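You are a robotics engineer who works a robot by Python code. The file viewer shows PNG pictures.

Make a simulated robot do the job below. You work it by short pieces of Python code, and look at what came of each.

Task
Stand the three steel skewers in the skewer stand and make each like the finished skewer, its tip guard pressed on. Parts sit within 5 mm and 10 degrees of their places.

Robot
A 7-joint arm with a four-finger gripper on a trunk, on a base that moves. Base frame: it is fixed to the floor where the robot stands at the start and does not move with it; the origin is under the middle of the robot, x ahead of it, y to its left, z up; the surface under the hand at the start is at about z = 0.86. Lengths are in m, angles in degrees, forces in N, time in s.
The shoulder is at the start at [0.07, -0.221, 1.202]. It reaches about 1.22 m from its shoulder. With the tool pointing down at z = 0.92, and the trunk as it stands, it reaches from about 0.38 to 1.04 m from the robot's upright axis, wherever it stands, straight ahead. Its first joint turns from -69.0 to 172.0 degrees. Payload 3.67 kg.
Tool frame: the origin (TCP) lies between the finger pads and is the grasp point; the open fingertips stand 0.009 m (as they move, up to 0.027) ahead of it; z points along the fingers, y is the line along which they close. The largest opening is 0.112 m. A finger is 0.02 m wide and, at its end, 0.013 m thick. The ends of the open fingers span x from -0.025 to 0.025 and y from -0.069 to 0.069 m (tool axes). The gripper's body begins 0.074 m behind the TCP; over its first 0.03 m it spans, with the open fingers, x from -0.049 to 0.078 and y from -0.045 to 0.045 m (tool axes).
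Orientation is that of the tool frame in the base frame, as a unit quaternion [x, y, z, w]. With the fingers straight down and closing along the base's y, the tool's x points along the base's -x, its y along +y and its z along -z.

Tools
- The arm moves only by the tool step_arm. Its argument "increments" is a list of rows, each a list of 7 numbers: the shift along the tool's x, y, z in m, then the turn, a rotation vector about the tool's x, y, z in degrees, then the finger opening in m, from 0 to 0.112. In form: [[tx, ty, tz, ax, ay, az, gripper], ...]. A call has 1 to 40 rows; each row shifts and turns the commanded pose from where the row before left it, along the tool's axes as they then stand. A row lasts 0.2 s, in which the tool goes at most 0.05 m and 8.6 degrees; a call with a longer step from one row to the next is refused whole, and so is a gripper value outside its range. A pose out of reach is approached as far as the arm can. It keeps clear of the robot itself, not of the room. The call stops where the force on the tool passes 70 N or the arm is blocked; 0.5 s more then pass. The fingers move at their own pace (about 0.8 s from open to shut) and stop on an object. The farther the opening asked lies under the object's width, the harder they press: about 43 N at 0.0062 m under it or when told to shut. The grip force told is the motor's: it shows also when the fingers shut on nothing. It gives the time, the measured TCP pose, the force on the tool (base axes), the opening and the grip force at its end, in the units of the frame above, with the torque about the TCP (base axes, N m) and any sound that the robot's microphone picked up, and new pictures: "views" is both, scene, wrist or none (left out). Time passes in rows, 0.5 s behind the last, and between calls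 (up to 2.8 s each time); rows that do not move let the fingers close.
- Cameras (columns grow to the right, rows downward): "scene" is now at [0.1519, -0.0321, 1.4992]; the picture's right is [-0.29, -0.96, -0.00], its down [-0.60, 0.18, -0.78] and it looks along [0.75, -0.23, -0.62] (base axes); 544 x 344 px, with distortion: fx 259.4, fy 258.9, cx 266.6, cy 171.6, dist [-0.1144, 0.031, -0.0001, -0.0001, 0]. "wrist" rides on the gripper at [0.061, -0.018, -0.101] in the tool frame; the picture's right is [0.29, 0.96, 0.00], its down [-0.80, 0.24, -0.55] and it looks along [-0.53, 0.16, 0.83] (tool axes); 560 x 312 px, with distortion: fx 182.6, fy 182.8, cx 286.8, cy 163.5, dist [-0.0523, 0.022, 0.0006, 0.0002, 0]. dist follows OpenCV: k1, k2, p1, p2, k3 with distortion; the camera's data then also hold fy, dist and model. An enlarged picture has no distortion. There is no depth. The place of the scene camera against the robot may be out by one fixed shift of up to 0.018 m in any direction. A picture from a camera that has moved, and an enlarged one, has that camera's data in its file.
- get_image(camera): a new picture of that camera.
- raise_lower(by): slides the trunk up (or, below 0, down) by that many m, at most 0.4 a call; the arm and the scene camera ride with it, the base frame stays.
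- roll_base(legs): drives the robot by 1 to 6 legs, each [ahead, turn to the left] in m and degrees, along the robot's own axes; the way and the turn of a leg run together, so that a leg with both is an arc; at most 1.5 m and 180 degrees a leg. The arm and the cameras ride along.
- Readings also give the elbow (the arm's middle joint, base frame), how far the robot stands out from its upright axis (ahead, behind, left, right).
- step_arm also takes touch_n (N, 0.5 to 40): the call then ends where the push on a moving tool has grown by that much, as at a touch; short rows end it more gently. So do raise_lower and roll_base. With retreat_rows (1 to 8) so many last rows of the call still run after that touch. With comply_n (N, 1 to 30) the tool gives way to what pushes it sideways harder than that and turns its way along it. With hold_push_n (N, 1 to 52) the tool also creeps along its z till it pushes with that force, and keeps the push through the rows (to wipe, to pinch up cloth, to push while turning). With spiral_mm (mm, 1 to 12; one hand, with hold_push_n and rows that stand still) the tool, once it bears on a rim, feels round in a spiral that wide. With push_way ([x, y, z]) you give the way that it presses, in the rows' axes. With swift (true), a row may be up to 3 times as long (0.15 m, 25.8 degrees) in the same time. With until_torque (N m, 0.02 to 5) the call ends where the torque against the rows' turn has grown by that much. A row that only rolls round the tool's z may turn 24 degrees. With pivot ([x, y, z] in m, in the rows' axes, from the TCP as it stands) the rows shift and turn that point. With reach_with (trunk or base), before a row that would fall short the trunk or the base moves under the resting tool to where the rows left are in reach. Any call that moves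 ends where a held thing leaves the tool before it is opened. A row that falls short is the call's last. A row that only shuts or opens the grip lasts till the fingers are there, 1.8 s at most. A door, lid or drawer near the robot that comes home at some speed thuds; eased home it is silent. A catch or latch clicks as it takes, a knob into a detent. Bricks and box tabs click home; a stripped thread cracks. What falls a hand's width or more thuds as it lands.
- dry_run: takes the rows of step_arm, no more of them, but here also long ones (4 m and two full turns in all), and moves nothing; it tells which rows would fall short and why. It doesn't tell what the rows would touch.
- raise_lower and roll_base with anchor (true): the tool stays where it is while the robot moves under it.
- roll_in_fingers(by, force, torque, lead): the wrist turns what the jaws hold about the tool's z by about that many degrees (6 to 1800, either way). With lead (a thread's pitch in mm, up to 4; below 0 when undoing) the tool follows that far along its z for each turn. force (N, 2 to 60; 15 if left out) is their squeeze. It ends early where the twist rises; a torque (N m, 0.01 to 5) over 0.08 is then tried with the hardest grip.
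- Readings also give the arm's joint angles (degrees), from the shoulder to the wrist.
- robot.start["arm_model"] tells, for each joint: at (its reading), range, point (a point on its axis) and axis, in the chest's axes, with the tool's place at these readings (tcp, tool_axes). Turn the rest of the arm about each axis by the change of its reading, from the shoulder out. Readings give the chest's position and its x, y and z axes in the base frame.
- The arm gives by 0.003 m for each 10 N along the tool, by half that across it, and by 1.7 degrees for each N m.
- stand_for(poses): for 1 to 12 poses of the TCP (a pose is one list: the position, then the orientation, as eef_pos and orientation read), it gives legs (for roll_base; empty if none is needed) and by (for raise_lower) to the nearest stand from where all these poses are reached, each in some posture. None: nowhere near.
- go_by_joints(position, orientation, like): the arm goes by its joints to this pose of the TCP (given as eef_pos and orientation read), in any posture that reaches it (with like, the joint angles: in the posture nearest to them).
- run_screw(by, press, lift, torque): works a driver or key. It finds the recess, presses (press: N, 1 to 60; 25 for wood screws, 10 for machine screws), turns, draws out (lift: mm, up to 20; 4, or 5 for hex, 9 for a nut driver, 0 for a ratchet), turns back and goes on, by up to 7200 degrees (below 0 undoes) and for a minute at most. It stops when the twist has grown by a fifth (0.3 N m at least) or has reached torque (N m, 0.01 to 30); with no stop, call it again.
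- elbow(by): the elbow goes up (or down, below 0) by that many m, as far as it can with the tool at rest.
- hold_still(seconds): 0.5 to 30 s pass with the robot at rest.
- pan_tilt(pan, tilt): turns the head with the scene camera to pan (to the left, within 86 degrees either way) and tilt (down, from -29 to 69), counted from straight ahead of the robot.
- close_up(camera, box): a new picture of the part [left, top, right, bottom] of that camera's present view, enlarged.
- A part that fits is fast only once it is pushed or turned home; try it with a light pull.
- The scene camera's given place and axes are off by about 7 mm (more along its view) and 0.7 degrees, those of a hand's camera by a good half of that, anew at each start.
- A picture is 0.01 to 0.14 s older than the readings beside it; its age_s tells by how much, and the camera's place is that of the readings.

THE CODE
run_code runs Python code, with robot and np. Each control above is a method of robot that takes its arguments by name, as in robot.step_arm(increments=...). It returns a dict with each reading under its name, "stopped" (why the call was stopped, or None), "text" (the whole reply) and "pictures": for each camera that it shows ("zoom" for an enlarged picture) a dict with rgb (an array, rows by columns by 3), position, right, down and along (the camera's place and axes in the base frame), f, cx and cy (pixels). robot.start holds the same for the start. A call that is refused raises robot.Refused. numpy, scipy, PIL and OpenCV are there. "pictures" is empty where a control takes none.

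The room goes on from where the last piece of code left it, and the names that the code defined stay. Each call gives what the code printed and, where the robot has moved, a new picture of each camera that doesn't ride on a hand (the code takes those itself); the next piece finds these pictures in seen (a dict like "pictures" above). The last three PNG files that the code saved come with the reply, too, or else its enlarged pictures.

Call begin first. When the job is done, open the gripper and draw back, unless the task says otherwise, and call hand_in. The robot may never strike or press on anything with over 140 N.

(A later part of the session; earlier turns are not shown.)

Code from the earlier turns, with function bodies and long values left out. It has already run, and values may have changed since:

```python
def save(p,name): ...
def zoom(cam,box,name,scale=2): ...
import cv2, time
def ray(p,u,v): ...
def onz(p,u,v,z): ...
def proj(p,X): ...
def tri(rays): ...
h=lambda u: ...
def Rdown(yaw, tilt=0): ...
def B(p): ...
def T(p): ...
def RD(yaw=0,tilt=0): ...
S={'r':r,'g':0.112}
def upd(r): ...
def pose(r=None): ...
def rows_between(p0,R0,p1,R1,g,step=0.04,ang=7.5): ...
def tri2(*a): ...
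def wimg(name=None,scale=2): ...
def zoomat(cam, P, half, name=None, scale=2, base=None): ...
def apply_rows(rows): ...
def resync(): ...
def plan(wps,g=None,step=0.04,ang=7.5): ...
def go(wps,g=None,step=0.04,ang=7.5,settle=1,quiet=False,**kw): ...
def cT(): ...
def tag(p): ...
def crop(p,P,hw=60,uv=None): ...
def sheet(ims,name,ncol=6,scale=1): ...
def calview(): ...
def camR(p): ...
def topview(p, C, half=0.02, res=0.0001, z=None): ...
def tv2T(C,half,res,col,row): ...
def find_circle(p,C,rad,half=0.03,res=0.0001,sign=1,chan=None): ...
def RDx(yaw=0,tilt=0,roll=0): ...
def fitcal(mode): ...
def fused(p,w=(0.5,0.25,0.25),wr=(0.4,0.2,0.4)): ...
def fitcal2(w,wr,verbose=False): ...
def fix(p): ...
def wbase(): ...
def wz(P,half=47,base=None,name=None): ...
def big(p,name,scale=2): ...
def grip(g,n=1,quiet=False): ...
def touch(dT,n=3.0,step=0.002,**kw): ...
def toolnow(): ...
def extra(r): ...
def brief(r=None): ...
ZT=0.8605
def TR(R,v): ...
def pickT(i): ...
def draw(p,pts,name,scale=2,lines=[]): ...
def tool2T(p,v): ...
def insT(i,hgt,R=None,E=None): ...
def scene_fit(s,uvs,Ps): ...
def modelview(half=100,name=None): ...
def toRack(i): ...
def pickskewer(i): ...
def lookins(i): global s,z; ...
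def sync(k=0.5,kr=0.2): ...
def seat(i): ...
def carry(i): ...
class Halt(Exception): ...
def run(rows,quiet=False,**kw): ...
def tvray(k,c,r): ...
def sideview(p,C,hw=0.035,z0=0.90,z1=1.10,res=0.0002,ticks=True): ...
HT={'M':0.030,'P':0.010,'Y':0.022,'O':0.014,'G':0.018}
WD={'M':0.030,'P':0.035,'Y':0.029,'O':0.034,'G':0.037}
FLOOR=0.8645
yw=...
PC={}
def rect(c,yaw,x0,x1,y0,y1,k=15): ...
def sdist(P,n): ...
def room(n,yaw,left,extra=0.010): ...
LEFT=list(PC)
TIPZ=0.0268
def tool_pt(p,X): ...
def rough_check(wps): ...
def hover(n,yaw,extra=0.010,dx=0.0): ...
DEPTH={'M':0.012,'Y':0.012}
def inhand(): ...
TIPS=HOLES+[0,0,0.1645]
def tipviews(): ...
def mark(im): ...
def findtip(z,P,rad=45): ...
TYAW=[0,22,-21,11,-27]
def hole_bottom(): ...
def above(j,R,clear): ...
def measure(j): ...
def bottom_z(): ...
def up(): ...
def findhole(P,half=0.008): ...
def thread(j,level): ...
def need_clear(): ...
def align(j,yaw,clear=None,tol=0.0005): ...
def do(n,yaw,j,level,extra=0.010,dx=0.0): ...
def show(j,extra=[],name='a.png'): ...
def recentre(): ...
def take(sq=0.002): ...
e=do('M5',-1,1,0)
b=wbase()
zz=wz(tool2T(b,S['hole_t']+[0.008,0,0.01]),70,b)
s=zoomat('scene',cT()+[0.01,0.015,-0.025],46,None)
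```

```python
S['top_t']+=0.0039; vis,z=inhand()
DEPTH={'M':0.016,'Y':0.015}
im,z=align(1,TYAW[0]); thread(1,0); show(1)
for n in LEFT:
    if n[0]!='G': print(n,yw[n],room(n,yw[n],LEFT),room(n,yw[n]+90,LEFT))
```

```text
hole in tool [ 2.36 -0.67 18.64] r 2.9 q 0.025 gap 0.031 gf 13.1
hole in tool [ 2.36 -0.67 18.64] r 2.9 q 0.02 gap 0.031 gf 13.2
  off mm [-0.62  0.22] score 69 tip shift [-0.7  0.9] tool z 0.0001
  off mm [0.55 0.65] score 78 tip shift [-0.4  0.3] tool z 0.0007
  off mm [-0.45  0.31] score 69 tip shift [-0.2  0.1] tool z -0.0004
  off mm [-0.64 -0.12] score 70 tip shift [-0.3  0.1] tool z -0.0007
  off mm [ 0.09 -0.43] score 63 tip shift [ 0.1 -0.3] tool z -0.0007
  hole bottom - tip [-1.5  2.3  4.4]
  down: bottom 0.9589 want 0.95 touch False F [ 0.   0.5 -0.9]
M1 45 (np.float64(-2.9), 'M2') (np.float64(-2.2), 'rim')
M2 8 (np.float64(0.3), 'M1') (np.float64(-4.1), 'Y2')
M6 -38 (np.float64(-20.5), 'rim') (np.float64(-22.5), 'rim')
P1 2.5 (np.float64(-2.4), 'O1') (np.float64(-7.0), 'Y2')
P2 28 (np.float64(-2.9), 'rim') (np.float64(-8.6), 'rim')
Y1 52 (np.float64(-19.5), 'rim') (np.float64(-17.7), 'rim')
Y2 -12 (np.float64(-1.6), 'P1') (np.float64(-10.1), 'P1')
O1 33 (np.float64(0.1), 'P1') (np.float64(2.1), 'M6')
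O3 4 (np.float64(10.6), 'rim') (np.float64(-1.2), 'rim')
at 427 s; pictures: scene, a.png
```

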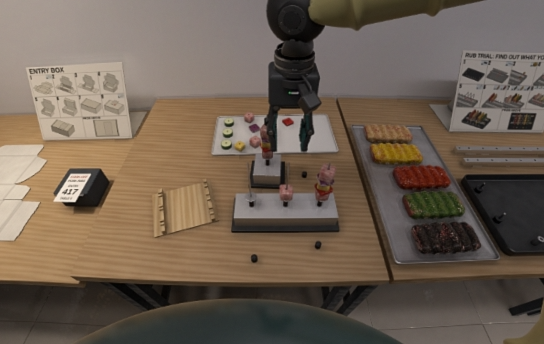

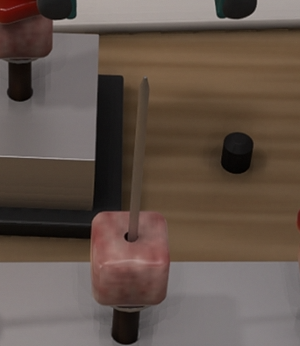

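```python
def do(n,yaw,j,level,extra=0.010,dx=0.0):
    print('==',n,'room',room(n,yaw,LEFT,extra))
    vis,z0=hover(n,yaw,extra,dx); vis,z1=take(0.0029)
    im,z=align(j,TYAW[level],tol=0.0007); thread(j,level)
    return [cv2.resize(z1['rgb'],(359,200)),im]
e=do('P2',28,1,1,0.009,0.003); show(1,e)
```

```text
== P2 room (np.float64(-2.7), 'rim')
P2 hole [ 1.1945 -0.0058  0.8745] shift [-0.1 -0.7  0. ] r 2.88 q 0.014 rel [ -0.1  -0.8 -69.3] elbow [ 0.8117 -0.2683  1.2944]
  low check [-0.1 -0.5]
  floor touch 0.864 True
hole in tool [-1.37 -0.56 17.61] r 2.92 q 0.022 gap 0.0354 gf 12.5
hole in tool [-1.39 -0.55 17.61] r 2.91 q 0.025 gap 0.0354 gf 12.9
  off mm [-1.45  0.16] score 58 tip shift [-0.8 -0.5] tool z -0.0002
  off mm [0.26 0.24] score 58 tip shift [0.1 0.5] tool z 0.0002
  hole bottom - tip [-1.3  1.3  5.9]
  down: bottom 0.9799 want 0.98 touch False F [ 0.3  1.1 -0.9]
at 460 s; pictures: scene, a.png
```

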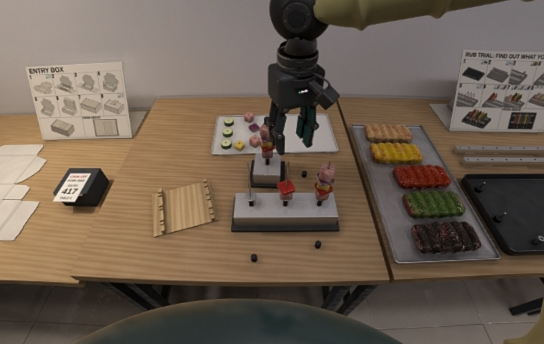

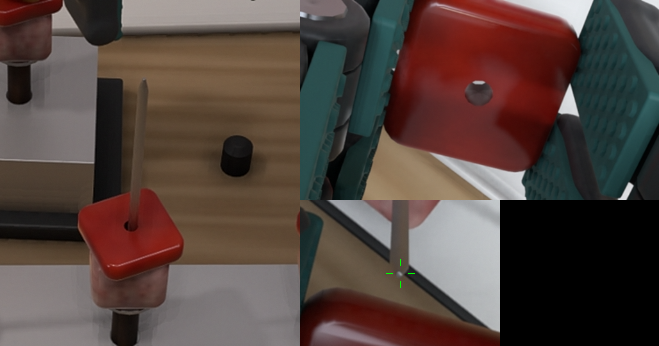

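```python
def room(n,yaw,left,extra=0.010,dx=0.0):
    g=WD[n[0]]/2+extra/2; ztip=(PC[n][2]-DEPTH[n[0]]) if n[0] in DEPTH else FLOOR
    P=np.vstack([rect(PC[n],yaw,-.025-dx,.025-dx,g,g+0.015),rect(PC[n],yaw,-.025-dx,.025-dx,-g-0.015,-g)])
    ds=[(sdist(P,m),m) for m in left if m!=n and PC[m][2]>ztip-0.003]
    if ztip<0.878: ds.append((min((P[:,1]+0.162).min(),(1.232-P[:,0]).min(),(P[:,0]-1.022).min(),(0.262-P[:,1]).min()),'rim'))
    d=min(ds+[(0.05,'-')]); return float(round(d[0]*1000,1)),d[1]
def best(n,left):
    c=[(room(n,y,left,0.009,dx),y,dx) for y in (yw[n],yw[n]+90 if yw[n]<30 else yw[n]-90) for dx in (-0.004,-0.002,0,0.002,0.004)]
    c.sort(key=lambda a:-(min(a[0][0],8)-abs(a[2])*300)); return c[0],[a for a in c if a[1]!=c[0][1]][0]
L=list(LEFT)
for n in ['Y2','O3','M2','M1','M6','O1','P1','Y1']:
    print(n,best(n,L)); L.remove(n)
L=list(LEFT)
for n in ['Y2','O3','M2','M1','P1','Y1','O1','M6']:
    print(n,best(n,L)); L.remove(n)
```

```text
Y2 (((2.4, 'P1'), -12, 0.004), ((-9.1, 'P1'), 78, 0))
O3 (((10.7, 'rim'), 4, 0), ((0.3, 'rim'), 94, 0))
M2 (((15.7, 'M1'), 98, 0), ((1.7, 'M1'), 8, 0))
M1 (((9.5, 'Y1'), -45, 0), ((-0.7, 'Y1'), 45, 0))
M6 (((8.4, 'O1'), 52, -0.002), ((1.6, 'O1'), -38, -0.004))
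O1 (((13.4, 'P1'), -57, 0), ((1.5, 'P1'), 33, 0))
P1 (((26.8, 'rim'), 2.5, 0), ((15.1, 'rim'), 92.5, 0))
Y1 (((-9.6, 'rim'), -38, -0.004), ((-11.8, 'rim'), 52, -0.004))
Y2 (((2.4, 'P1'), -12, 0.004), ((-9.1, 'P1'), 78, 0))
O3 (((10.7, 'rim'), 4, 0), ((0.3, 'rim'), 94, 0))
M2 (((15.7, 'M1'), 98, 0), ((1.7, 'M1'), 8, 0))
M1 (((9.5, 'Y1'), -45, 0), ((-0.7, 'Y1'), 45, 0))
P1 (((11.2, 'O1'), 92.5, 0), ((0.9, 'O1'), 2.5, -0.004))
Y1 (((-9.6, 'rim'), -38, -0.004), ((-11.8, 'rim'), 52, -0.004))
O1 (((18.8, 'M6'), 33, 0), ((3.6, 'M6'), -57, 0))
M6 (((21.8, 'G3'), -38, 0), ((17.8, 'G3'), 52, 0))
at 460 s; pictures: none, as the robot has not moved
```

```python
DEPTH['Y']=0.013
e=do('Y2',-12,1,2,0.009,0.004); show(1,e,'a.png')
e=do('O3',4,1,3); show(1,e,'b.png')
```

```text
== Y2 room (-1.6, 'P1')
Y2 hole [1.1315 0.0571 0.8865] shift [ 0.  -0.8  0. ] r 2.89 q 0.023 rel [ -1.2  -3.  -59.1] elbow [ 0.804  -0.2444  1.3449]
  low check [0.2 0.6]
RESYNC e [-0.5 -2.   0.4] [-0.06 -0.22  0.3 ]
t 471.7 T [1.1271 0.0559 0.9527] F [-0.1 -0.  -0. ] M [0.01 0.04 0.02] gap 0.0262 gf 0.0 stop stopped in row 5: the held thing left the tool; the commanded pose is now the measured one 
Traceback (most recent call last):
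  File "code68", line 4, in do
    vis,z0=hover(n,yaw,extra,dx); vis,z1=take(0.0029)
                                         ~~~~^^^^^^^^
  File "code64", line 29, in take
    r=go([(cT()+[0,0,0.04],None)],step=0.015,quiet=True,settle=2)
  File "code11", line 29, in go
    return run(plan(wps,S['g'],step,ang)+[[0,0,0,0,0,0,S['g']]]*settle,quiet,**kw)
  File "code37", line 6, in run
    if r['stopped'] and not ('touch_n' in kw and 'changed by as much' in r['stopped']): raise Halt(r['stopped'])
                                                                                        ^^^^^^^^^^^^^^^^^^^^^^^^
Halt: stopped in row 5: the held thing left the tool; the commanded pose is now the measured one
at 472 s; pictures: scene, 782_zoom.png, 785_zoom.png
```

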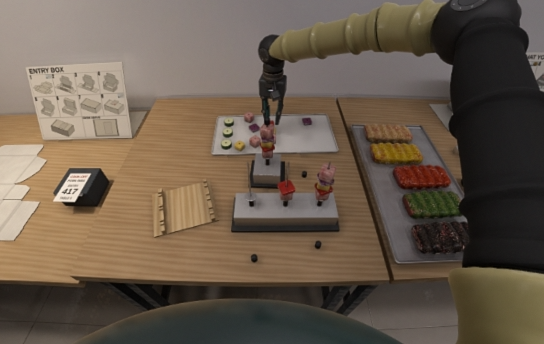

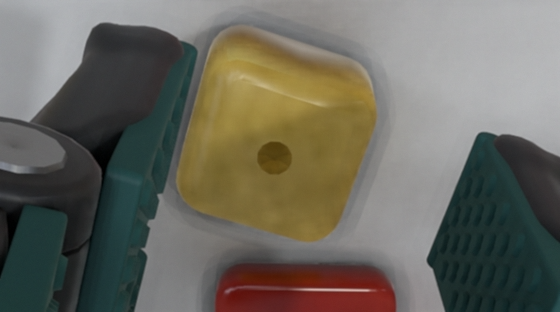

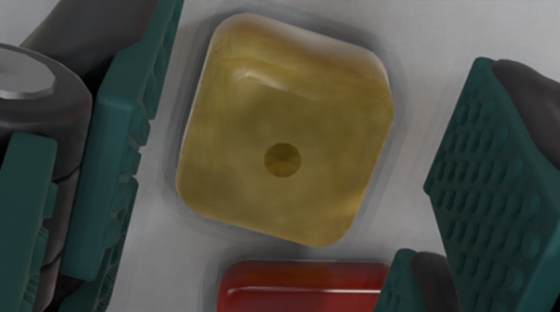

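```python
grip(0.07,2)
b=wbase(); zz=wz(PC['Y2'],80,b)
tv=topview(zz,PC['Y2'],0.05,0.0003)
sheet([zz['rgb'],tv],'a.png',2,1.2)
```

```text
t 472.6 T [1.1272 0.0559 0.9525] F [ 0.3  0.  -0.1] M [ 0.   -0.01  0.03] gap 0.0703 gf 0.0 stop None
at 473 s; pictures: scene, a.png
```

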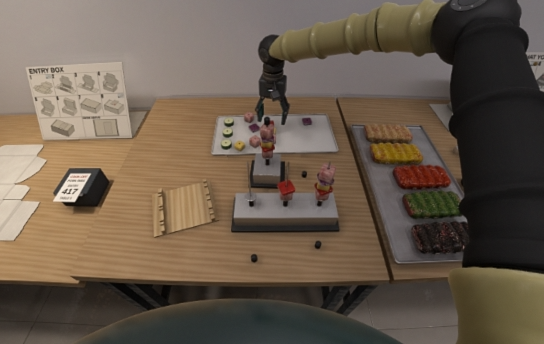

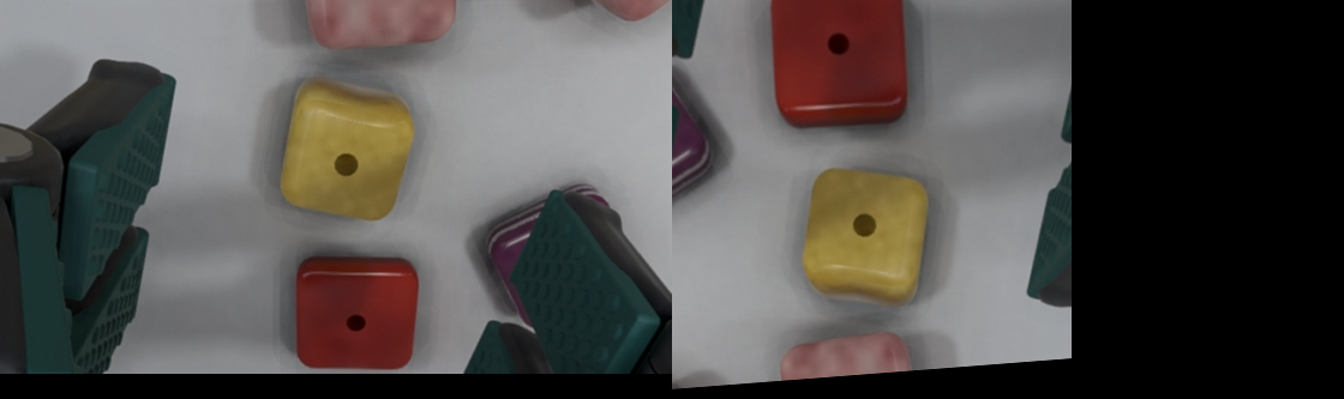

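```python
def take(sq=0.002):
    n=S['n']; k=n[0]; P=PC[n]; off=TR(S['cR'],[S['dx'],0,0])
    xy=P[:2]+off[:2]
    go([(np.r_[xy,0.8945+TIPZ+0.005],None)],quiet=True,step=0.01,settle=2); recentre()
    if k in DEPTH:
        zg=P[2]-DEPTH[k]+TIPZ
        r=touch([0,0,zg-cT()[2]],3,0.003,quiet=True)
        if r['stopped']: raise Halt('touched on the way down at %s'%cT())
    else:
        r=touch([0,0,FLOOR+TIPZ-0.005-cT()[2]],3,0.002,quiet=True)
        print('  floor touch',round(cT()[2]-TIPZ,4),r['stopped'] is not None)
        if not r['stopped'] or abs(cT()[2]-TIPZ-FLOOR)>0.0025: raise Halt('floor not as expected')
        go([(cT()+[0,0,0.0008],None)],quiet=True)
    b=wbase(); zt=T(b['tool'][0])[2]
    S['top_t']=zt-P[2] if k in DEPTH else 0.5*(TIPZ+0.0008-HT[k])+0.5*(zt-P[2])
    inhand()
    grip(WD[k]+0.002,1,True); r=grip(WD[k]-sq,4,True)
    if r['grip_force']<8 or r['grip_force']>32: raise Halt('grip force %s %s'%(r['grip_force'],r['finger_gap']))
    inhand(); h0=S['hole_t'].copy()
    go([(cT()+[0,0,0.008],None)],step=0.002,quiet=True,settle=6)
    vis,z=inhand()
    if np.linalg.norm(h0-S['hole_t'])>0.001: big(z,'a.png'); raise Halt('piece moved on lifting')
    r=go([(cT()+[0,0,0.04],None)],step=0.01,quiet=True,settle=1)
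    return vis,z
yw['Y2']=-8; S['n']='Y2'
X,rd,q,vis,z=findhole(PC['Y2'],0.012); print(X,rd,q); PC['Y2']=X
for dx in (0,0.001,0.002,0.003): print(dx,room('Y2',-8,LEFT,0.009,dx))
vis,z0=hover('Y2',-8,0.009,0.002); vis,z1=take(0.0035); big(z1,'a.png',1)
```

```text
[1.1251 0.0589 0.8865] 0.002889146190529699 2.2360931318566025e-05
0 (5.9, 'M2')
0.001 (5.4, 'M2')
0.002 (5.0, 'M2')
0.003 (4.7, 'M2')
Y2 hole [1.1256 0.0592 0.8865] shift [0.5 0.4 0. ] r 2.9 q 0.019 rel [ -0.5  -1.7 -59.8] elbow [ 0.8018 -0.2472  1.3456]
  low check [0.7 0.6]
  low check [0.8 0.7]
  low check [-0.7 -0.1]
hole in tool [-1.41 -0.86 14.44] r 2.9 q 0.029 gap 0.0382 gf 0.1
hole in tool [-2.25 -0.6  14.44] r 2.92 q 0.03 gap 0.0293 gf 21.1
hole in tool [-2.25 -0.59 14.44] r 2.91 q 0.03 gap 0.0293 gf 20.9
at 484 s; pictures: scene, a.png
```

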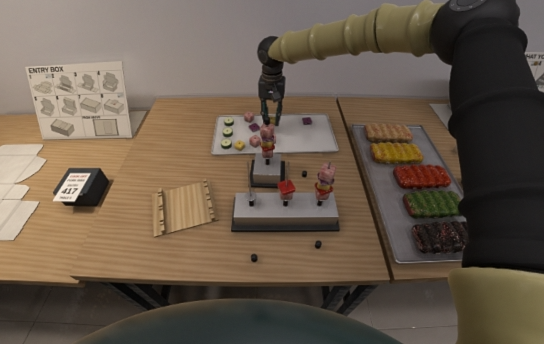

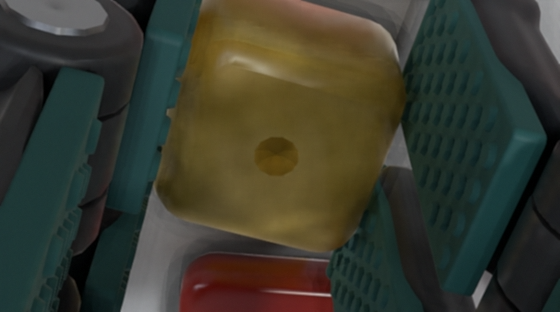

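```python
def do(n,yaw,j,level,extra=0.010,dx=0.0):
    print('==',n,'room',room(n,yaw,LEFT,extra,dx))
    vis,z0=hover(n,yaw,extra,dx); vis,z1=take(0.0035)
    im,z=align(j,TYAW[level],tol=0.0007); thread(j,level)
    return [cv2.resize(z1['rgb'],(359,200)),im]
im,z=align(1,TYAW[2],tol=0.0007); thread(1,2); show(1,[],'a.png')
e=do('O3',4,1,3); show(1,e,'b.png')
```

```text
hole in tool [-2.25 -0.59 14.44] r 2.9 q 0.02 gap 0.0293 gf 20.9
  off mm [0.45 1.31] score 46 tip shift [-0.2  0.5] tool z -0.0005
  off mm [-0.86 -0.22] score 56 tip shift [-0.1  0.5] tool z -0.0007
  off mm [ 0.15 -0.63] score 45 tip shift [-0.2  0.3] tool z -0.0006
  hole bottom - tip [-1.6  0.7  4.3]
  down: bottom 0.9902 want 0.99 touch True F [-0.4 -0.9  0.3]
== O3 room (10.7, 'rim')
O3 hole [ 1.1931 -0.0799  0.8785] shift [-0.8 -0.5  0. ] r 2.86 q 0.023 rel [  1.    0.4 -64.8] elbow [ 0.7939 -0.3083  1.3098]
  low check [-0.9 -1.1]
  low check [0.1 0.7]
  floor touch 0.8644 True
hole in tool [-0.32  0.37 13.48] r 2.88 q 0.024 gap 0.0438 gf 0.0
hole in tool [ 0.96 -0.72 13.47] r 2.88 q 0.023 gap 0.0333 gf 21.0
hole in tool [ 0.95 -0.73 13.47] r 2.88 q 0.024 gap 0.0333 gf 20.6
hole in tool [ 0.95 -0.73 13.48] r 2.87 q 0.024 gap 0.0333 gf 20.6
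  off mm [0.8  0.13] score 44 tip shift [-0.1  0.1] tool z -0.0003
  off mm [0.63 0.26] score 52 tip shift [-0.  0.] tool z -0.0005
  hole bottom - tip [-0.2 -0.2  4. ]
  down: bottom 1.0121 want 1.012 touch True F [0.4 0.4 0.6]
at 536 s; pictures: scene, a.png, b.png
```

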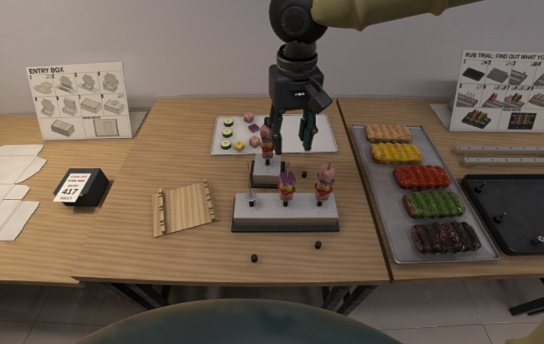

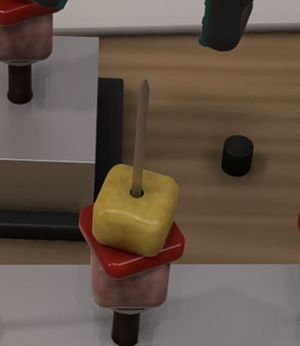

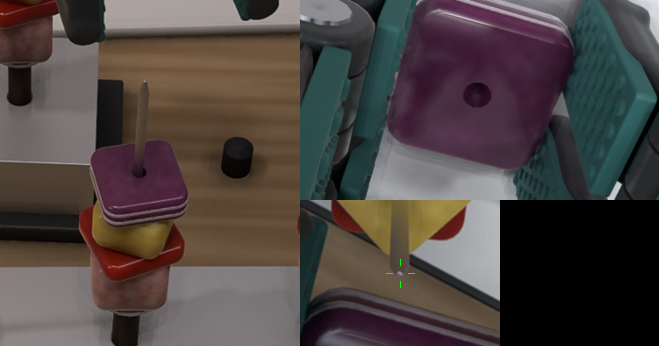

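```python
e=do('M2',98,1,4); show(1,e,'a.png')
e=do('M1',-45,0,0); show(0,e,'b.png')
```

```text
== M2 room (16.0, 'M1')
M2 hole [1.0803 0.0636 0.8945] shift [-0.7  1.2  0. ] r 2.89 q 0.016 rel [  0.8   2.7 -49.5] elbow [ 0.7987 -0.2993  1.3075]
  low check [1.5 0.7]
  low check [-0.9 -0.6]
  low check [ 0.7 -0.3]
hole in tool [ 0.43  0.36 11.02] r 2.88 q 0.024 gap 0.0408 gf 0.0
hole in tool [ 1.35 -0.59 11.02] r 2.9 q 0.019 gap 0.0313 gf 20.0
hole in tool [ 1.35 -0.59 11.02] r 2.89 q 0.021 gap 0.0313 gf 20.7
hole in tool [ 1.31 -0.59 11.03] r 2.9 q 0.019 gap 0.0313 gf 20.6
  off mm [0.06 0.16] score 57 tip shift [0.2 0.7] tool z 0.0004
  hole bottom - tip [ 1.  -0.   4.5]
  down: bottom 1.0253 want 1.026 touch True F [0.  0.  1.4]
== M1 room (9.5, 'Y1')
M1 hole [1.0671 0.119  0.8945] shift [-0.3  1.1  0. ] r 2.91 q 0.019 rel [ -3.1  -1.  -49.6] elbow [ 0.7941 -0.1924  1.4062]
  low check [2.  0.2]
  low check [-0.  -0.3]
hole in tool [ 0.51 -0.17 11.42] r 2.91 q 0.02 gap 0.0409 gf 0.1
hole in tool [-0.01 -0.67 11.42] r 2.91 q 0.019 gap 0.0312 gf 20.3
hole in tool [-0.01 -0.67 11.42] r 2.91 q 0.019 gap 0.0312 gf 20.8
hole in tool [-0.01 -0.67 11.41] r 2.89 q 0.019 gap 0.0312 gf 20.1
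  off mm [1.2  1.47] score 70 tip shift [0.3 0.7] tool z 0.0005
  off mm [-0.84 -0.22] score 56 tip shift [0.  1.2] tool z 0.0004
  off mm [-0.01  0.04] score 62 tip shift [-0.2  0.9] tool z 0.0001
  hole bottom - tip [0.5 0.1 5. ]
  down: bottom 0.9661 want 0.95 touch False F [ 0.1 -0.9 -0.8]
at 598 s; pictures: scene, a.png, b.png
```

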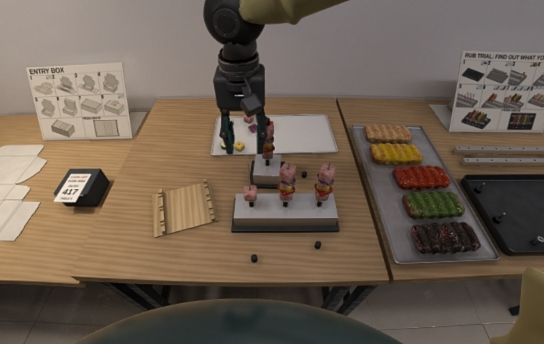

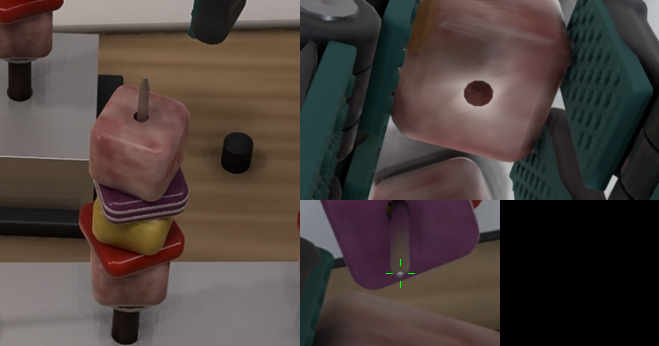

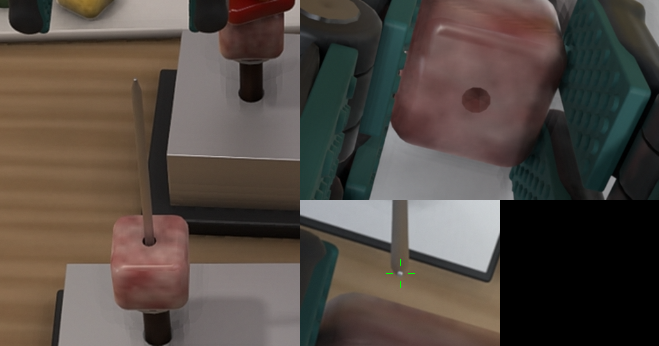

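```python
TIPS[0,:2]+=[0,0.0007]
e=do('P1',92.5,0,1); show(0,e,'a.png')
DEPTH['Y']=0.010
print([(y,dx,room('Y1',y,[m for m in LEFT],0.009,dx)) for y in (-38,52) for dx in (0,)],[(y,min(sdist(np.vstack([rect(PC['Y1'],y,-.025,.025,0.019,0.034),rect(PC['Y1'],y,-.025,.025,-0.034,-0.019)]),m) for m in ('G1','G2'))) for y in (-38,52)])
vis,z0=hover('Y1',52,0.009); print(T(S['r']['elbow']))
b=wbase(); zz=wz(PC['Y1'],110,b); big(zz,'b.png',1.3)
```

```text
== P1 room (11.2, 'O1')
P1 hole [1.1794 0.0688 0.8745] shift [0.8 1.8 0. ] r 2.87 q 0.013 rel [  1.9   2.4 -70. ] elbow [ 0.8235 -0.2365  1.2795]
  low check [-0.  -0.5]
  floor touch 0.8641 True
hole in tool [ 1.26 -0.06 17.4 ] r 2.87 q 0.025 gap 0.0452 gf 0.1
hole in tool [ 1.66 -0.58 17.4 ] r 2.87 q 0.024 gap 0.0354 gf 17.2
hole in tool [ 1.66 -0.58 17.4 ] r 2.87 q 0.023 gap 0.0354 gf 16.9
hole in tool [ 1.57 -0.59 17.4 ] r 2.91 q 0.024 gap 0.0354 gf 16.3
  off mm [ 0.16 -0.28] score 85 tip shift [0.1 0.5] tool z -0.0001
  hole bottom - tip [ 0.3 -0.   4.6]
  down: bottom 0.9801 want 0.98 touch False F [ 0.3 -0.7 -0.8]
[(-38, 0, (-12.7, 'rim')), (52, 0, (-14.3, 'rim'))] [(-38, np.float64(-0.007011187190274123)), (52, np.float64(0.0018927514618091758))]
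Y1 hole [1.0507 0.1724 0.8865] shift [0.8 1.6 0. ] r 2.9 q 0.02 rel [  3.2  -0.9 -59. ] elbow [ 0.8121 -0.2074  1.3382]
[ 0.8121 -0.2074  1.3382]
at 636 s; pictures: scene, a.png, b.png
```

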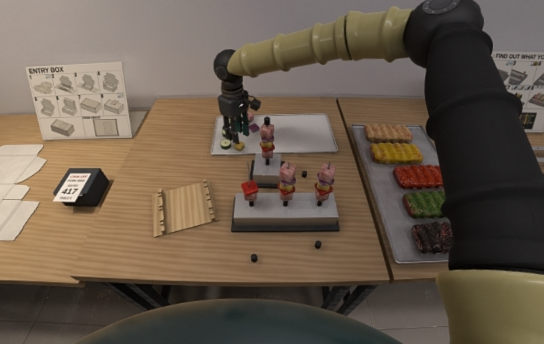

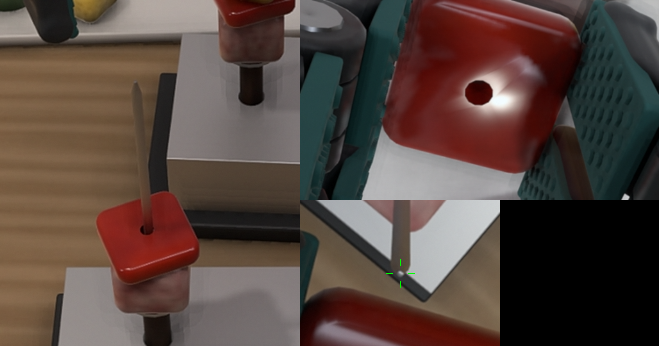

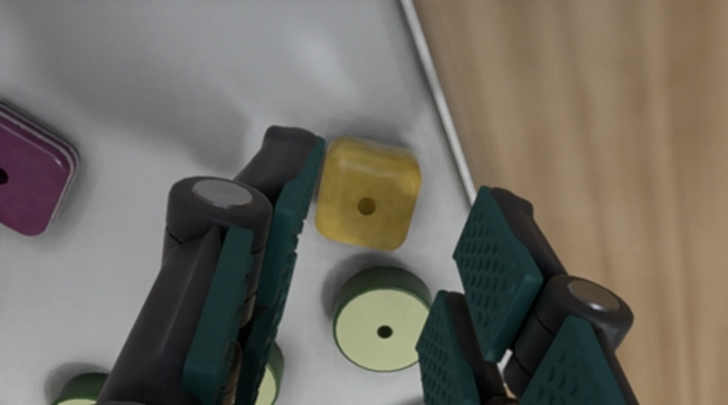

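```python
S['dx']=0.002; P=PC['Y1']; xy=P[:2]+TR(S['cR'],[S['dx'],0,0])[:2]
go([(np.r_[xy,0.8865+TIPZ+0.005],None)],quiet=True,step=0.01,settle=2); recentre()
r=touch([0,0,P[2]-0.013+TIPZ-cT()[2]],2.5,0.0015); b=wbase(); zt=T(b['tool'][0])[2]; print('depth',P[2]-(zt-TIPZ))
if r['stopped']: go([(cT()+[0,0,0.0008],None)],quiet=True)
b=wbase(); zt=T(b['tool'][0])[2]; S['top_t']=zt-P[2]; inhand()
zz=wz(PC['Y1'],90,b); s=zoomat('scene',PC['Y1']+[0.01,0.015,0.02],46,None); sheet([zz['rgb'],s['rgb']],'a.png',2)
```

```text
low check [-1.4  0.3]
  low check [-0.4  0.5]
t 640.5 T [1.0502 0.1709 0.9006] F [ 0.3 -0.2 -0.2] M [ 0.02 -0.    0.  ] gap 0.0374 gf 0.1 stop None 
   meas-cmd mm [ 2.1 -0.3  0.3] deg [ 0.08  0.14 -0.38]
depth 0.012552559983814326
hole in tool [-1.6   0.85 14.25] r 2.9 q 0.029 gap 0.0374 gf 0.1
at 640 s; pictures: scene, a.png
```

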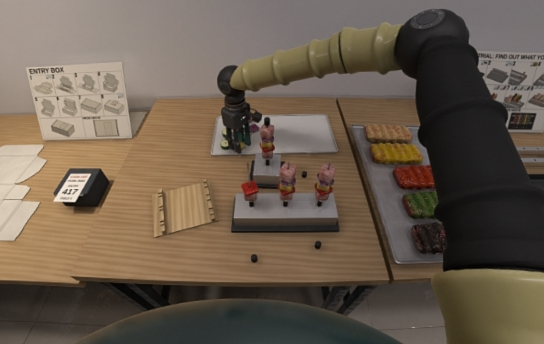

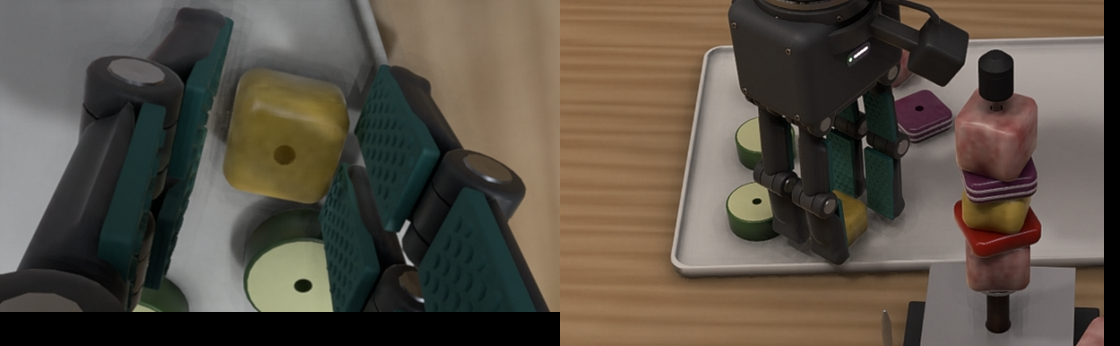

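```python
def close_lift(sq=0.0035):
    k=S['n'][0]
    grip(WD[k]+0.002,1,True); r=grip(WD[k]-sq,4,True)
    if r['grip_force']<8 or r['grip_force']>32: raise Halt('grip force %s %s'%(r['grip_force'],r['finger_gap']))
    inhand(); h0=S['hole_t'].copy()
    go([(cT()+[0,0,0.008],None)],step=0.002,quiet=True,settle=6)
    vis,z=inhand()
    if np.linalg.norm(h0-S['hole_t'])>0.001: big(z,'a.png'); raise Halt('piece moved on lifting')
    r=go([(cT()+[0,0,0.04],None)],step=0.01,quiet=True,settle=1)
    return vis,z
vis,z1=close_lift(); im,z=align(0,TYAW[2],tol=0.0007); thread(0,2); show(0,[cv2.resize(z1['rgb'],(359,200)),im],'a.png')
e=do('O1',33,0,3); show(0,e,'b.png')
```

```text
hole in tool [-1.33 -0.61 14.25] r 2.91 q 0.026 gap 0.0291 gf 23.9
hole in tool [-1.33 -0.61 14.25] r 2.9 q 0.027 gap 0.0291 gf 24.3
hole in tool [-1.35 -0.62 14.25] r 2.89 q 0.022 gap 0.0291 gf 24.6
  off mm [-0.69  0.47] score 61 tip shift [-0.4  0.2] tool z 0.0008
  off mm [ 1.39 -0.12] score 53 tip shift [-0.3  1.1] tool z 0.0005
  off mm [-0.26  0.53] score 43 tip shift [-0.3  0.3] tool z -0.0
  hole bottom - tip [-1.3 -0.7  4. ]
  down: bottom 0.9909 want 0.99 touch True F [0.3 0.  2. ]
== O1 room (19.0, 'M6')
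O1 hole [1.1548 0.1244 0.8785] shift [-0.   0.8  0. ] r 2.86 q 0.02 rel [  0.9  -1.5 -62.9] elbow [ 0.8231 -0.1918  1.313 ]
  low check [0.2 0.6]
  floor touch 0.8644 True
hole in tool [-1.11  1.43 13.45] r 2.87 q 0.024 gap 0.0437 gf 0.0
hole in tool [-0.12 -0.75 13.44] r 2.87 q 0.023 gap 0.0331 gf 20.5
hole in tool [ 3.33 -1.83 13.43] r 2.72 q 0.021 gap 0.0331 gf 20.8
Traceback (most recent call last):
  File "code77", line 13, in <module>
    e=do('O1',33,0,3); show(0,e,'b.png')
  File "code73", line 4, in do
    vis,z0=hover(n,yaw,extra,dx); vis,z1=take(0.0035)
                                         ~~~~^^^^^^^^
  File "code72", line 23, in take
    if np.linalg.norm(h0-S['hole_t'])>0.001: big(z,'a.png'); raise Halt('piece moved on lifting')
                                                             ^^^^^^^^^^^^^^^^^^^^^^^^^^^^^^^^^^^^
Halt: piece moved on lifting
at 679 s; pictures: scene, a.png
```

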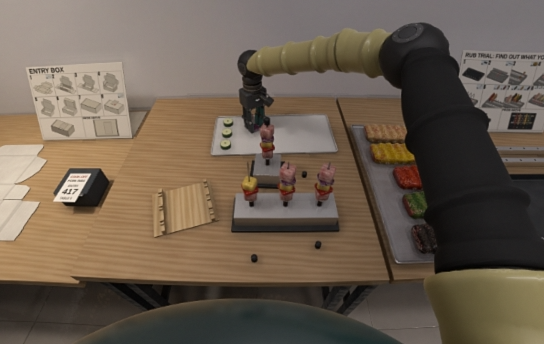

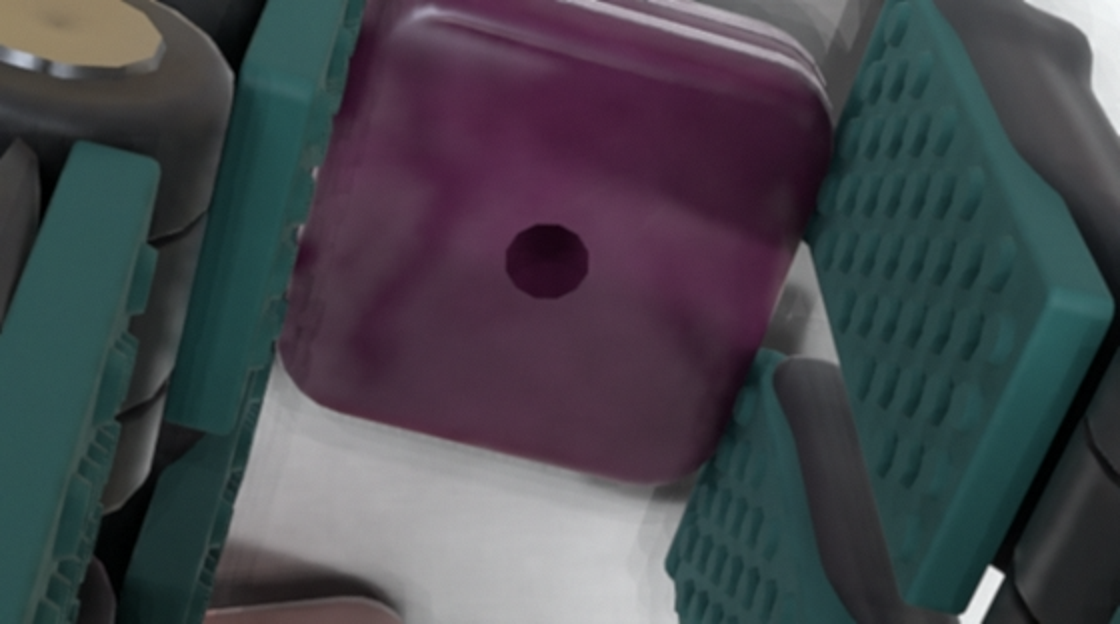

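```python
go([(cT()+[0,0,-0.001],None)],quiet=True)
grip(0.0434,2)
go([(cT()+[0,0,0.03],None)],step=0.01,quiet=True)
X,rd,q,vis,z=findhole(PC['O1'],0.010); print(X,rd,q); PC['O1']=X
vis,z1=take(0.0035)
im,z=align(0,TYAW[3],tol=0.0007); thread(0,3); show(0,[cv2.resize(z1['rgb'],(359,200)),im],'a.png')
```

```text
t 680.5 T [1.1548 0.1243 0.8988] F [-0.1  0.3  0.2] M [-0.02 -0.01 -0.03] gap 0.0434 gf 0.0 stop None 
[1.1551 0.1232 0.8785] 0.002869010721502755 2.3181940124215395e-05
  low check [0.2 1.6]
  low check [-0.1 -0.5]
  floor touch 0.8642 True
hole in tool [-0.35 -0.34 13.47] r 2.87 q 0.024 gap 0.0434 gf 0.0
hole in tool [ 0.43 -0.75 13.46] r 2.86 q 0.023 gap 0.0333 gf 20.6
hole in tool [ 0.44 -0.75 13.46] r 2.86 q 0.023 gap 0.0333 gf 21.5
hole in tool [ 0.42 -0.75 13.47] r 2.86 q 0.021 gap 0.0333 gf 21.0
  off mm [0.09 0.43] score 64 tip shift [ 0.3 -0.1] tool z 0.0002
  hole bottom - tip [-0.8 -0.3  6.1]
  down: bottom 1.0121 want 1.012 touch True F [-0.4 -0.4  1.3]
at 710 s; pictures: scene, a.png
```

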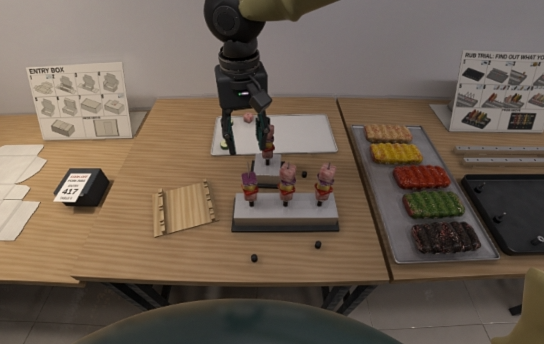

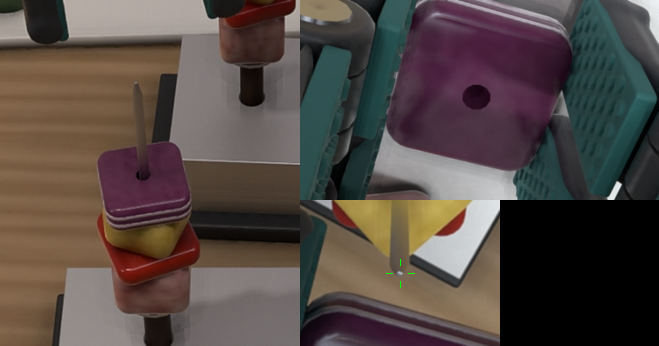

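```python
DEPTH['M']=0.015
e=do('M6',52,0,4); show(0,e,'a.png')
```

```text
== M6 room (17.4, 'G3')
M6 hole [1.2095 0.147  0.8945] shift [-0.8  2.   0. ] r 2.88 q 0.023 rel [ -0.9   0.7 -50.3] elbow [ 0.8331 -0.1304  1.2789]
  low check [0.7 0.4]
hole in tool [-0.88  0.17 10.78] r 2.91 q 0.022 gap 0.0406 gf 0.0
hole in tool [-1.92 -0.65 10.78] r 2.9 q 0.02 gap 0.0313 gf 20.0
hole in tool [-1.91 -0.64 10.78] r 2.9 q 0.027 gap 0.0313 gf 20.5
RESYNC e [ 433.9   28.5 -201.5] [ -0.23   0.1  -79.23]
t 723.1 T [1.2106 0.1486 0.986 ] F [ 0.1  0.5 -0.3] M [0.04 0.08 0.01] gap 0.0277 gf 0.0 stop stopped in row 3: the held thing left the tool; the commanded pose is now the measured one 
Traceback (most recent call last):
  File "code73", line 5, in do
    im,z=align(j,TYAW[level],tol=0.0007); thread(j,level)
         ~~~~~^^^^^^^^^^^^^^^^^^^^^^^^^^
  File "code60", line 13, in align
    rough_check(wps+[(tgt,R),(tgt-[0,0,0.16],R)]); go(wps,settle=2,quiet=True); sync(0.7)
                                                   ~~^^^^^^^^^^^^^^^^^^^^^^^^^
  File "code11", line 29, in go
    return run(plan(wps,S['g'],step,ang)+[[0,0,0,0,0,0,S['g']]]*settle,quiet,**kw)
  File "code37", line 6, in run
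    if r['stopped'] and not ('touch_n' in kw and 'changed by as much' in r['stopped']): raise Halt(r['stopped'])
                                                                                        ^^^^^^^^^^^^^^^^^^^^^^^^
Halt: stopped in row 3: the held thing left the tool; the commanded pose is now the measured one
at 723 s; pictures: scene, 1203_zoom.png, 1208_zoom.png, 1212_zoom.png
```

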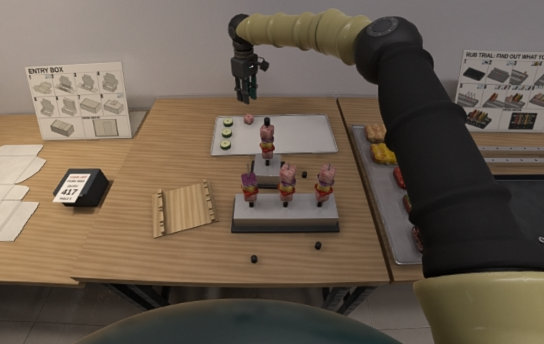

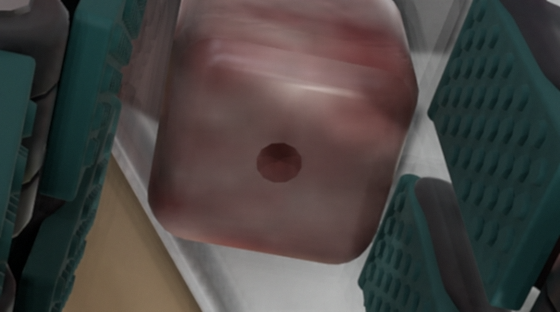

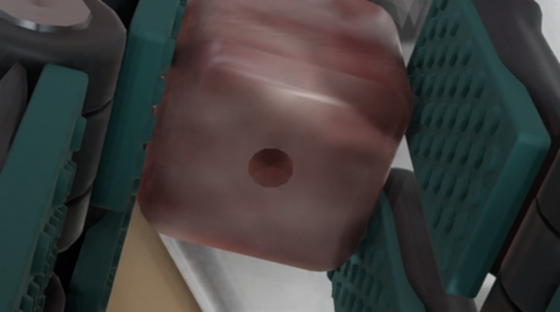

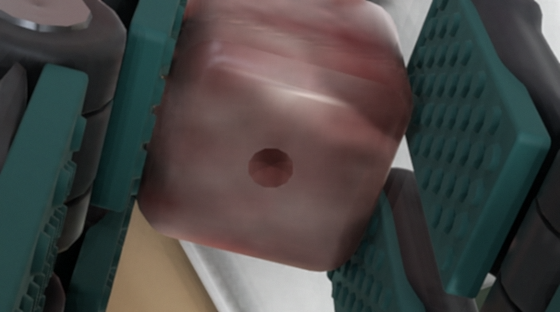

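```python
grip(0.07,2)
b=wbase(); zz=wz(PC['M6'],70,b)
tv=topview(zz,PC['M6'],0.04,0.00025)
s=zoomat('scene',PC['M6']+[0.01,0.015,0.0],46,None)
sheet([zz['rgb'],tv,s['rgb']],'a.png',2,1)
```

```text
t 724.2 T [1.2082 0.148  0.988 ] F [ 0.   0.3 -0. ] M [ 0.01 -0.01  0.  ] gap 0.0695 gf 0.0 stop None
at 724 s; pictures: scene, a.png
```

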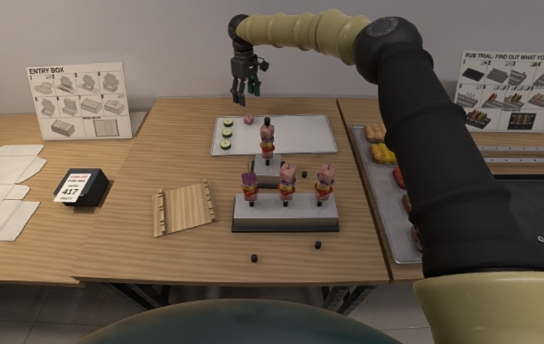

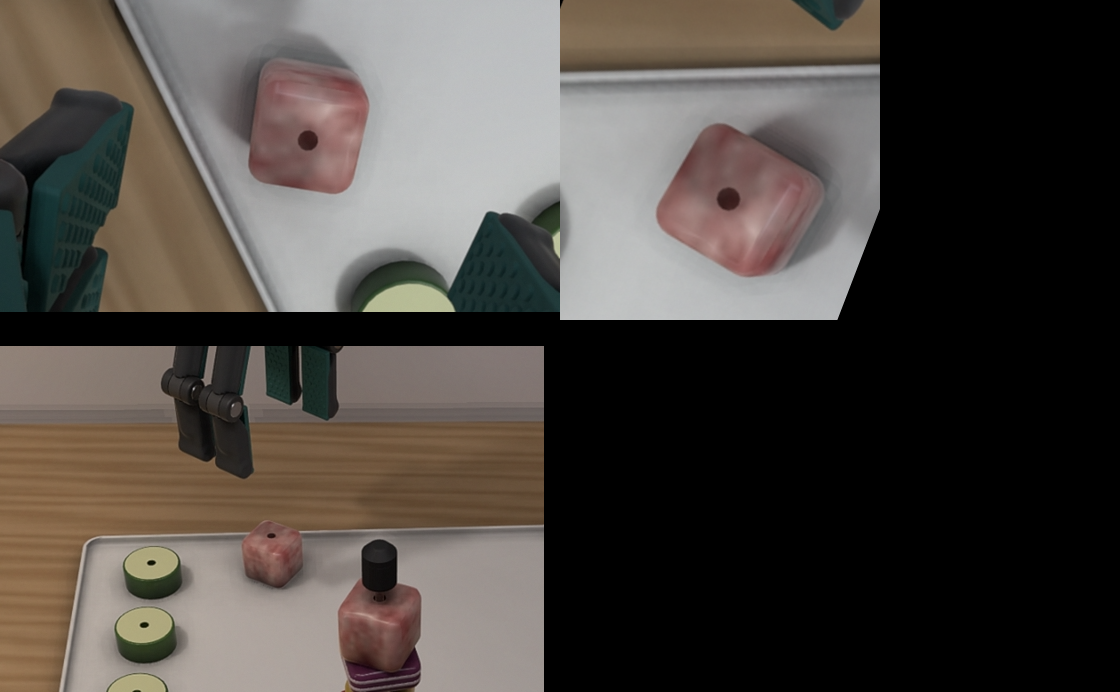

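```python
S['n']='M6'; X,rd,q,vis,z=findhole(PC['M6']+[-0.0097,-0.002,0],0.010); print(X,rd,q); PC['M6']=X; yw['M6']=-31
DEPTH['M']=0.019
e=do('M6',59,0,4); show(0,e,'a.png')
```

```text
[1.1998 0.1449 0.8945] 0.00288298468502148 1.4330525746175306e-05
== M6 room (-11.1, 'rim')
M6 hole [1.1996 0.1457 0.8945] shift [-0.2  0.8  0. ] r 2.89 q 0.02 rel [  1.8  -0.1 -53.4] elbow [ 0.8309 -0.1482  1.2875]
  low check [1.5 0.6]
  low check [-1.1  0.1]
  low check [-0.1  0.2]
hole in tool [0.07 0.35 8.12] r 2.91 q 0.021 gap 0.0406 gf 0.0
hole in tool [-0.13 -0.62  8.12] r 2.91 q 0.027 gap 0.0313 gf 20.6
hole in tool [-0.12 -0.61  8.12] r 2.91 q 0.029 gap 0.0313 gf 20.8
hole in tool [-0.17 -0.61  8.12] r 2.9 q 0.02 gap 0.0313 gf 20.8
  off mm [-1.27  0.37] score 63 tip shift [-0.2  0.8] tool z -0.0008
  off mm [-0.35  0.68] score 48 tip shift [0.  0.2] tool z 0.0002
  off mm [-0.66 -0.15] score 54 tip shift [-0.7  0.6] tool z -0.0001
  hole bottom - tip [0.6 1.  4.2]
  down: bottom 1.0245 want 1.026 touch True F [0.8 0.2 0.8]
at 753 s; pictures: scene, a.png
```

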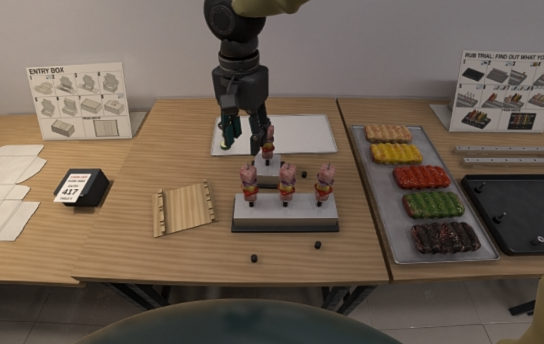

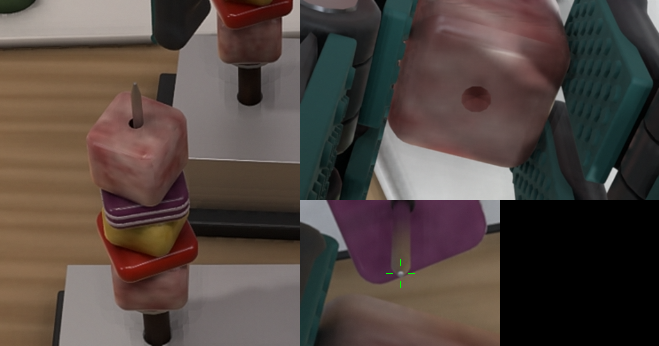

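```python
GD={'a':np.array([0.644,0.110,ZT+0.020]),'b':np.array([0.680,-0.053,ZT+0.020]),'c':np.array([0.923,-0.041,ZT+0.020])}
for n in 'abc':
  for yaw in (0,90):
    P=GD[n]; R=RD(yaw)
    wps=[((0.777,P[1],1.15),R),((P[0] if n=='c' else 0.68,P[1],1.13),R),((P[0],P[1],1.0),R),((P[0],P[1],0.888),R)]
    print(n,yaw,robot.dry_run(increments=plan(wps,step=1,ang=45))['text'])
R=RD(90); wps=[((0.923,-0.05,1.16),R),((0.923,-0.05,1.0),R),((0.923,-0.041,0.93),R)]
rough_check(wps); go(wps,g=0.03,settle=3); sync(0.7)
b=wbase(); z=wz(GD['c'],47,b); tv=topview(z,GD['c'],0.02,0.000125); sheet([z['rgb'],tv],'a.png',2)
```

```text
a 0 every row is in reach
a 90 every row is in reach
b 0 would fall short: row 3, 4 (row 3: joint 4 at its end (1 is at the shoulder); short by 0.065 m and 0.0 degrees; another posture of the arm reaches the last pose; with reach_with the robot looks for a place from which the rows are in reach)
b 90 would fall short: row 5, 6 (row 5: joint 4 at its end (1 is at the shoulder); short by 0.066 m and 0.0 degrees; another posture of the arm reaches the last pose; with reach_with the robot looks for a place from which the rows are in reach)
c 0 every row is in reach
c 90 every row is in reach
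t 758.7 T [ 0.9267 -0.0415  0.9305] F [ 0.5 -0.  -0.4] M [-0.01 -0.01  0.  ] gap 0.0297 gf 0.0 stop None 
   meas-cmd mm [ 3.7 -0.5  0.5] deg [ 0.13 -0.19 -0.02]
at 759 s; pictures: scene, a.png
```

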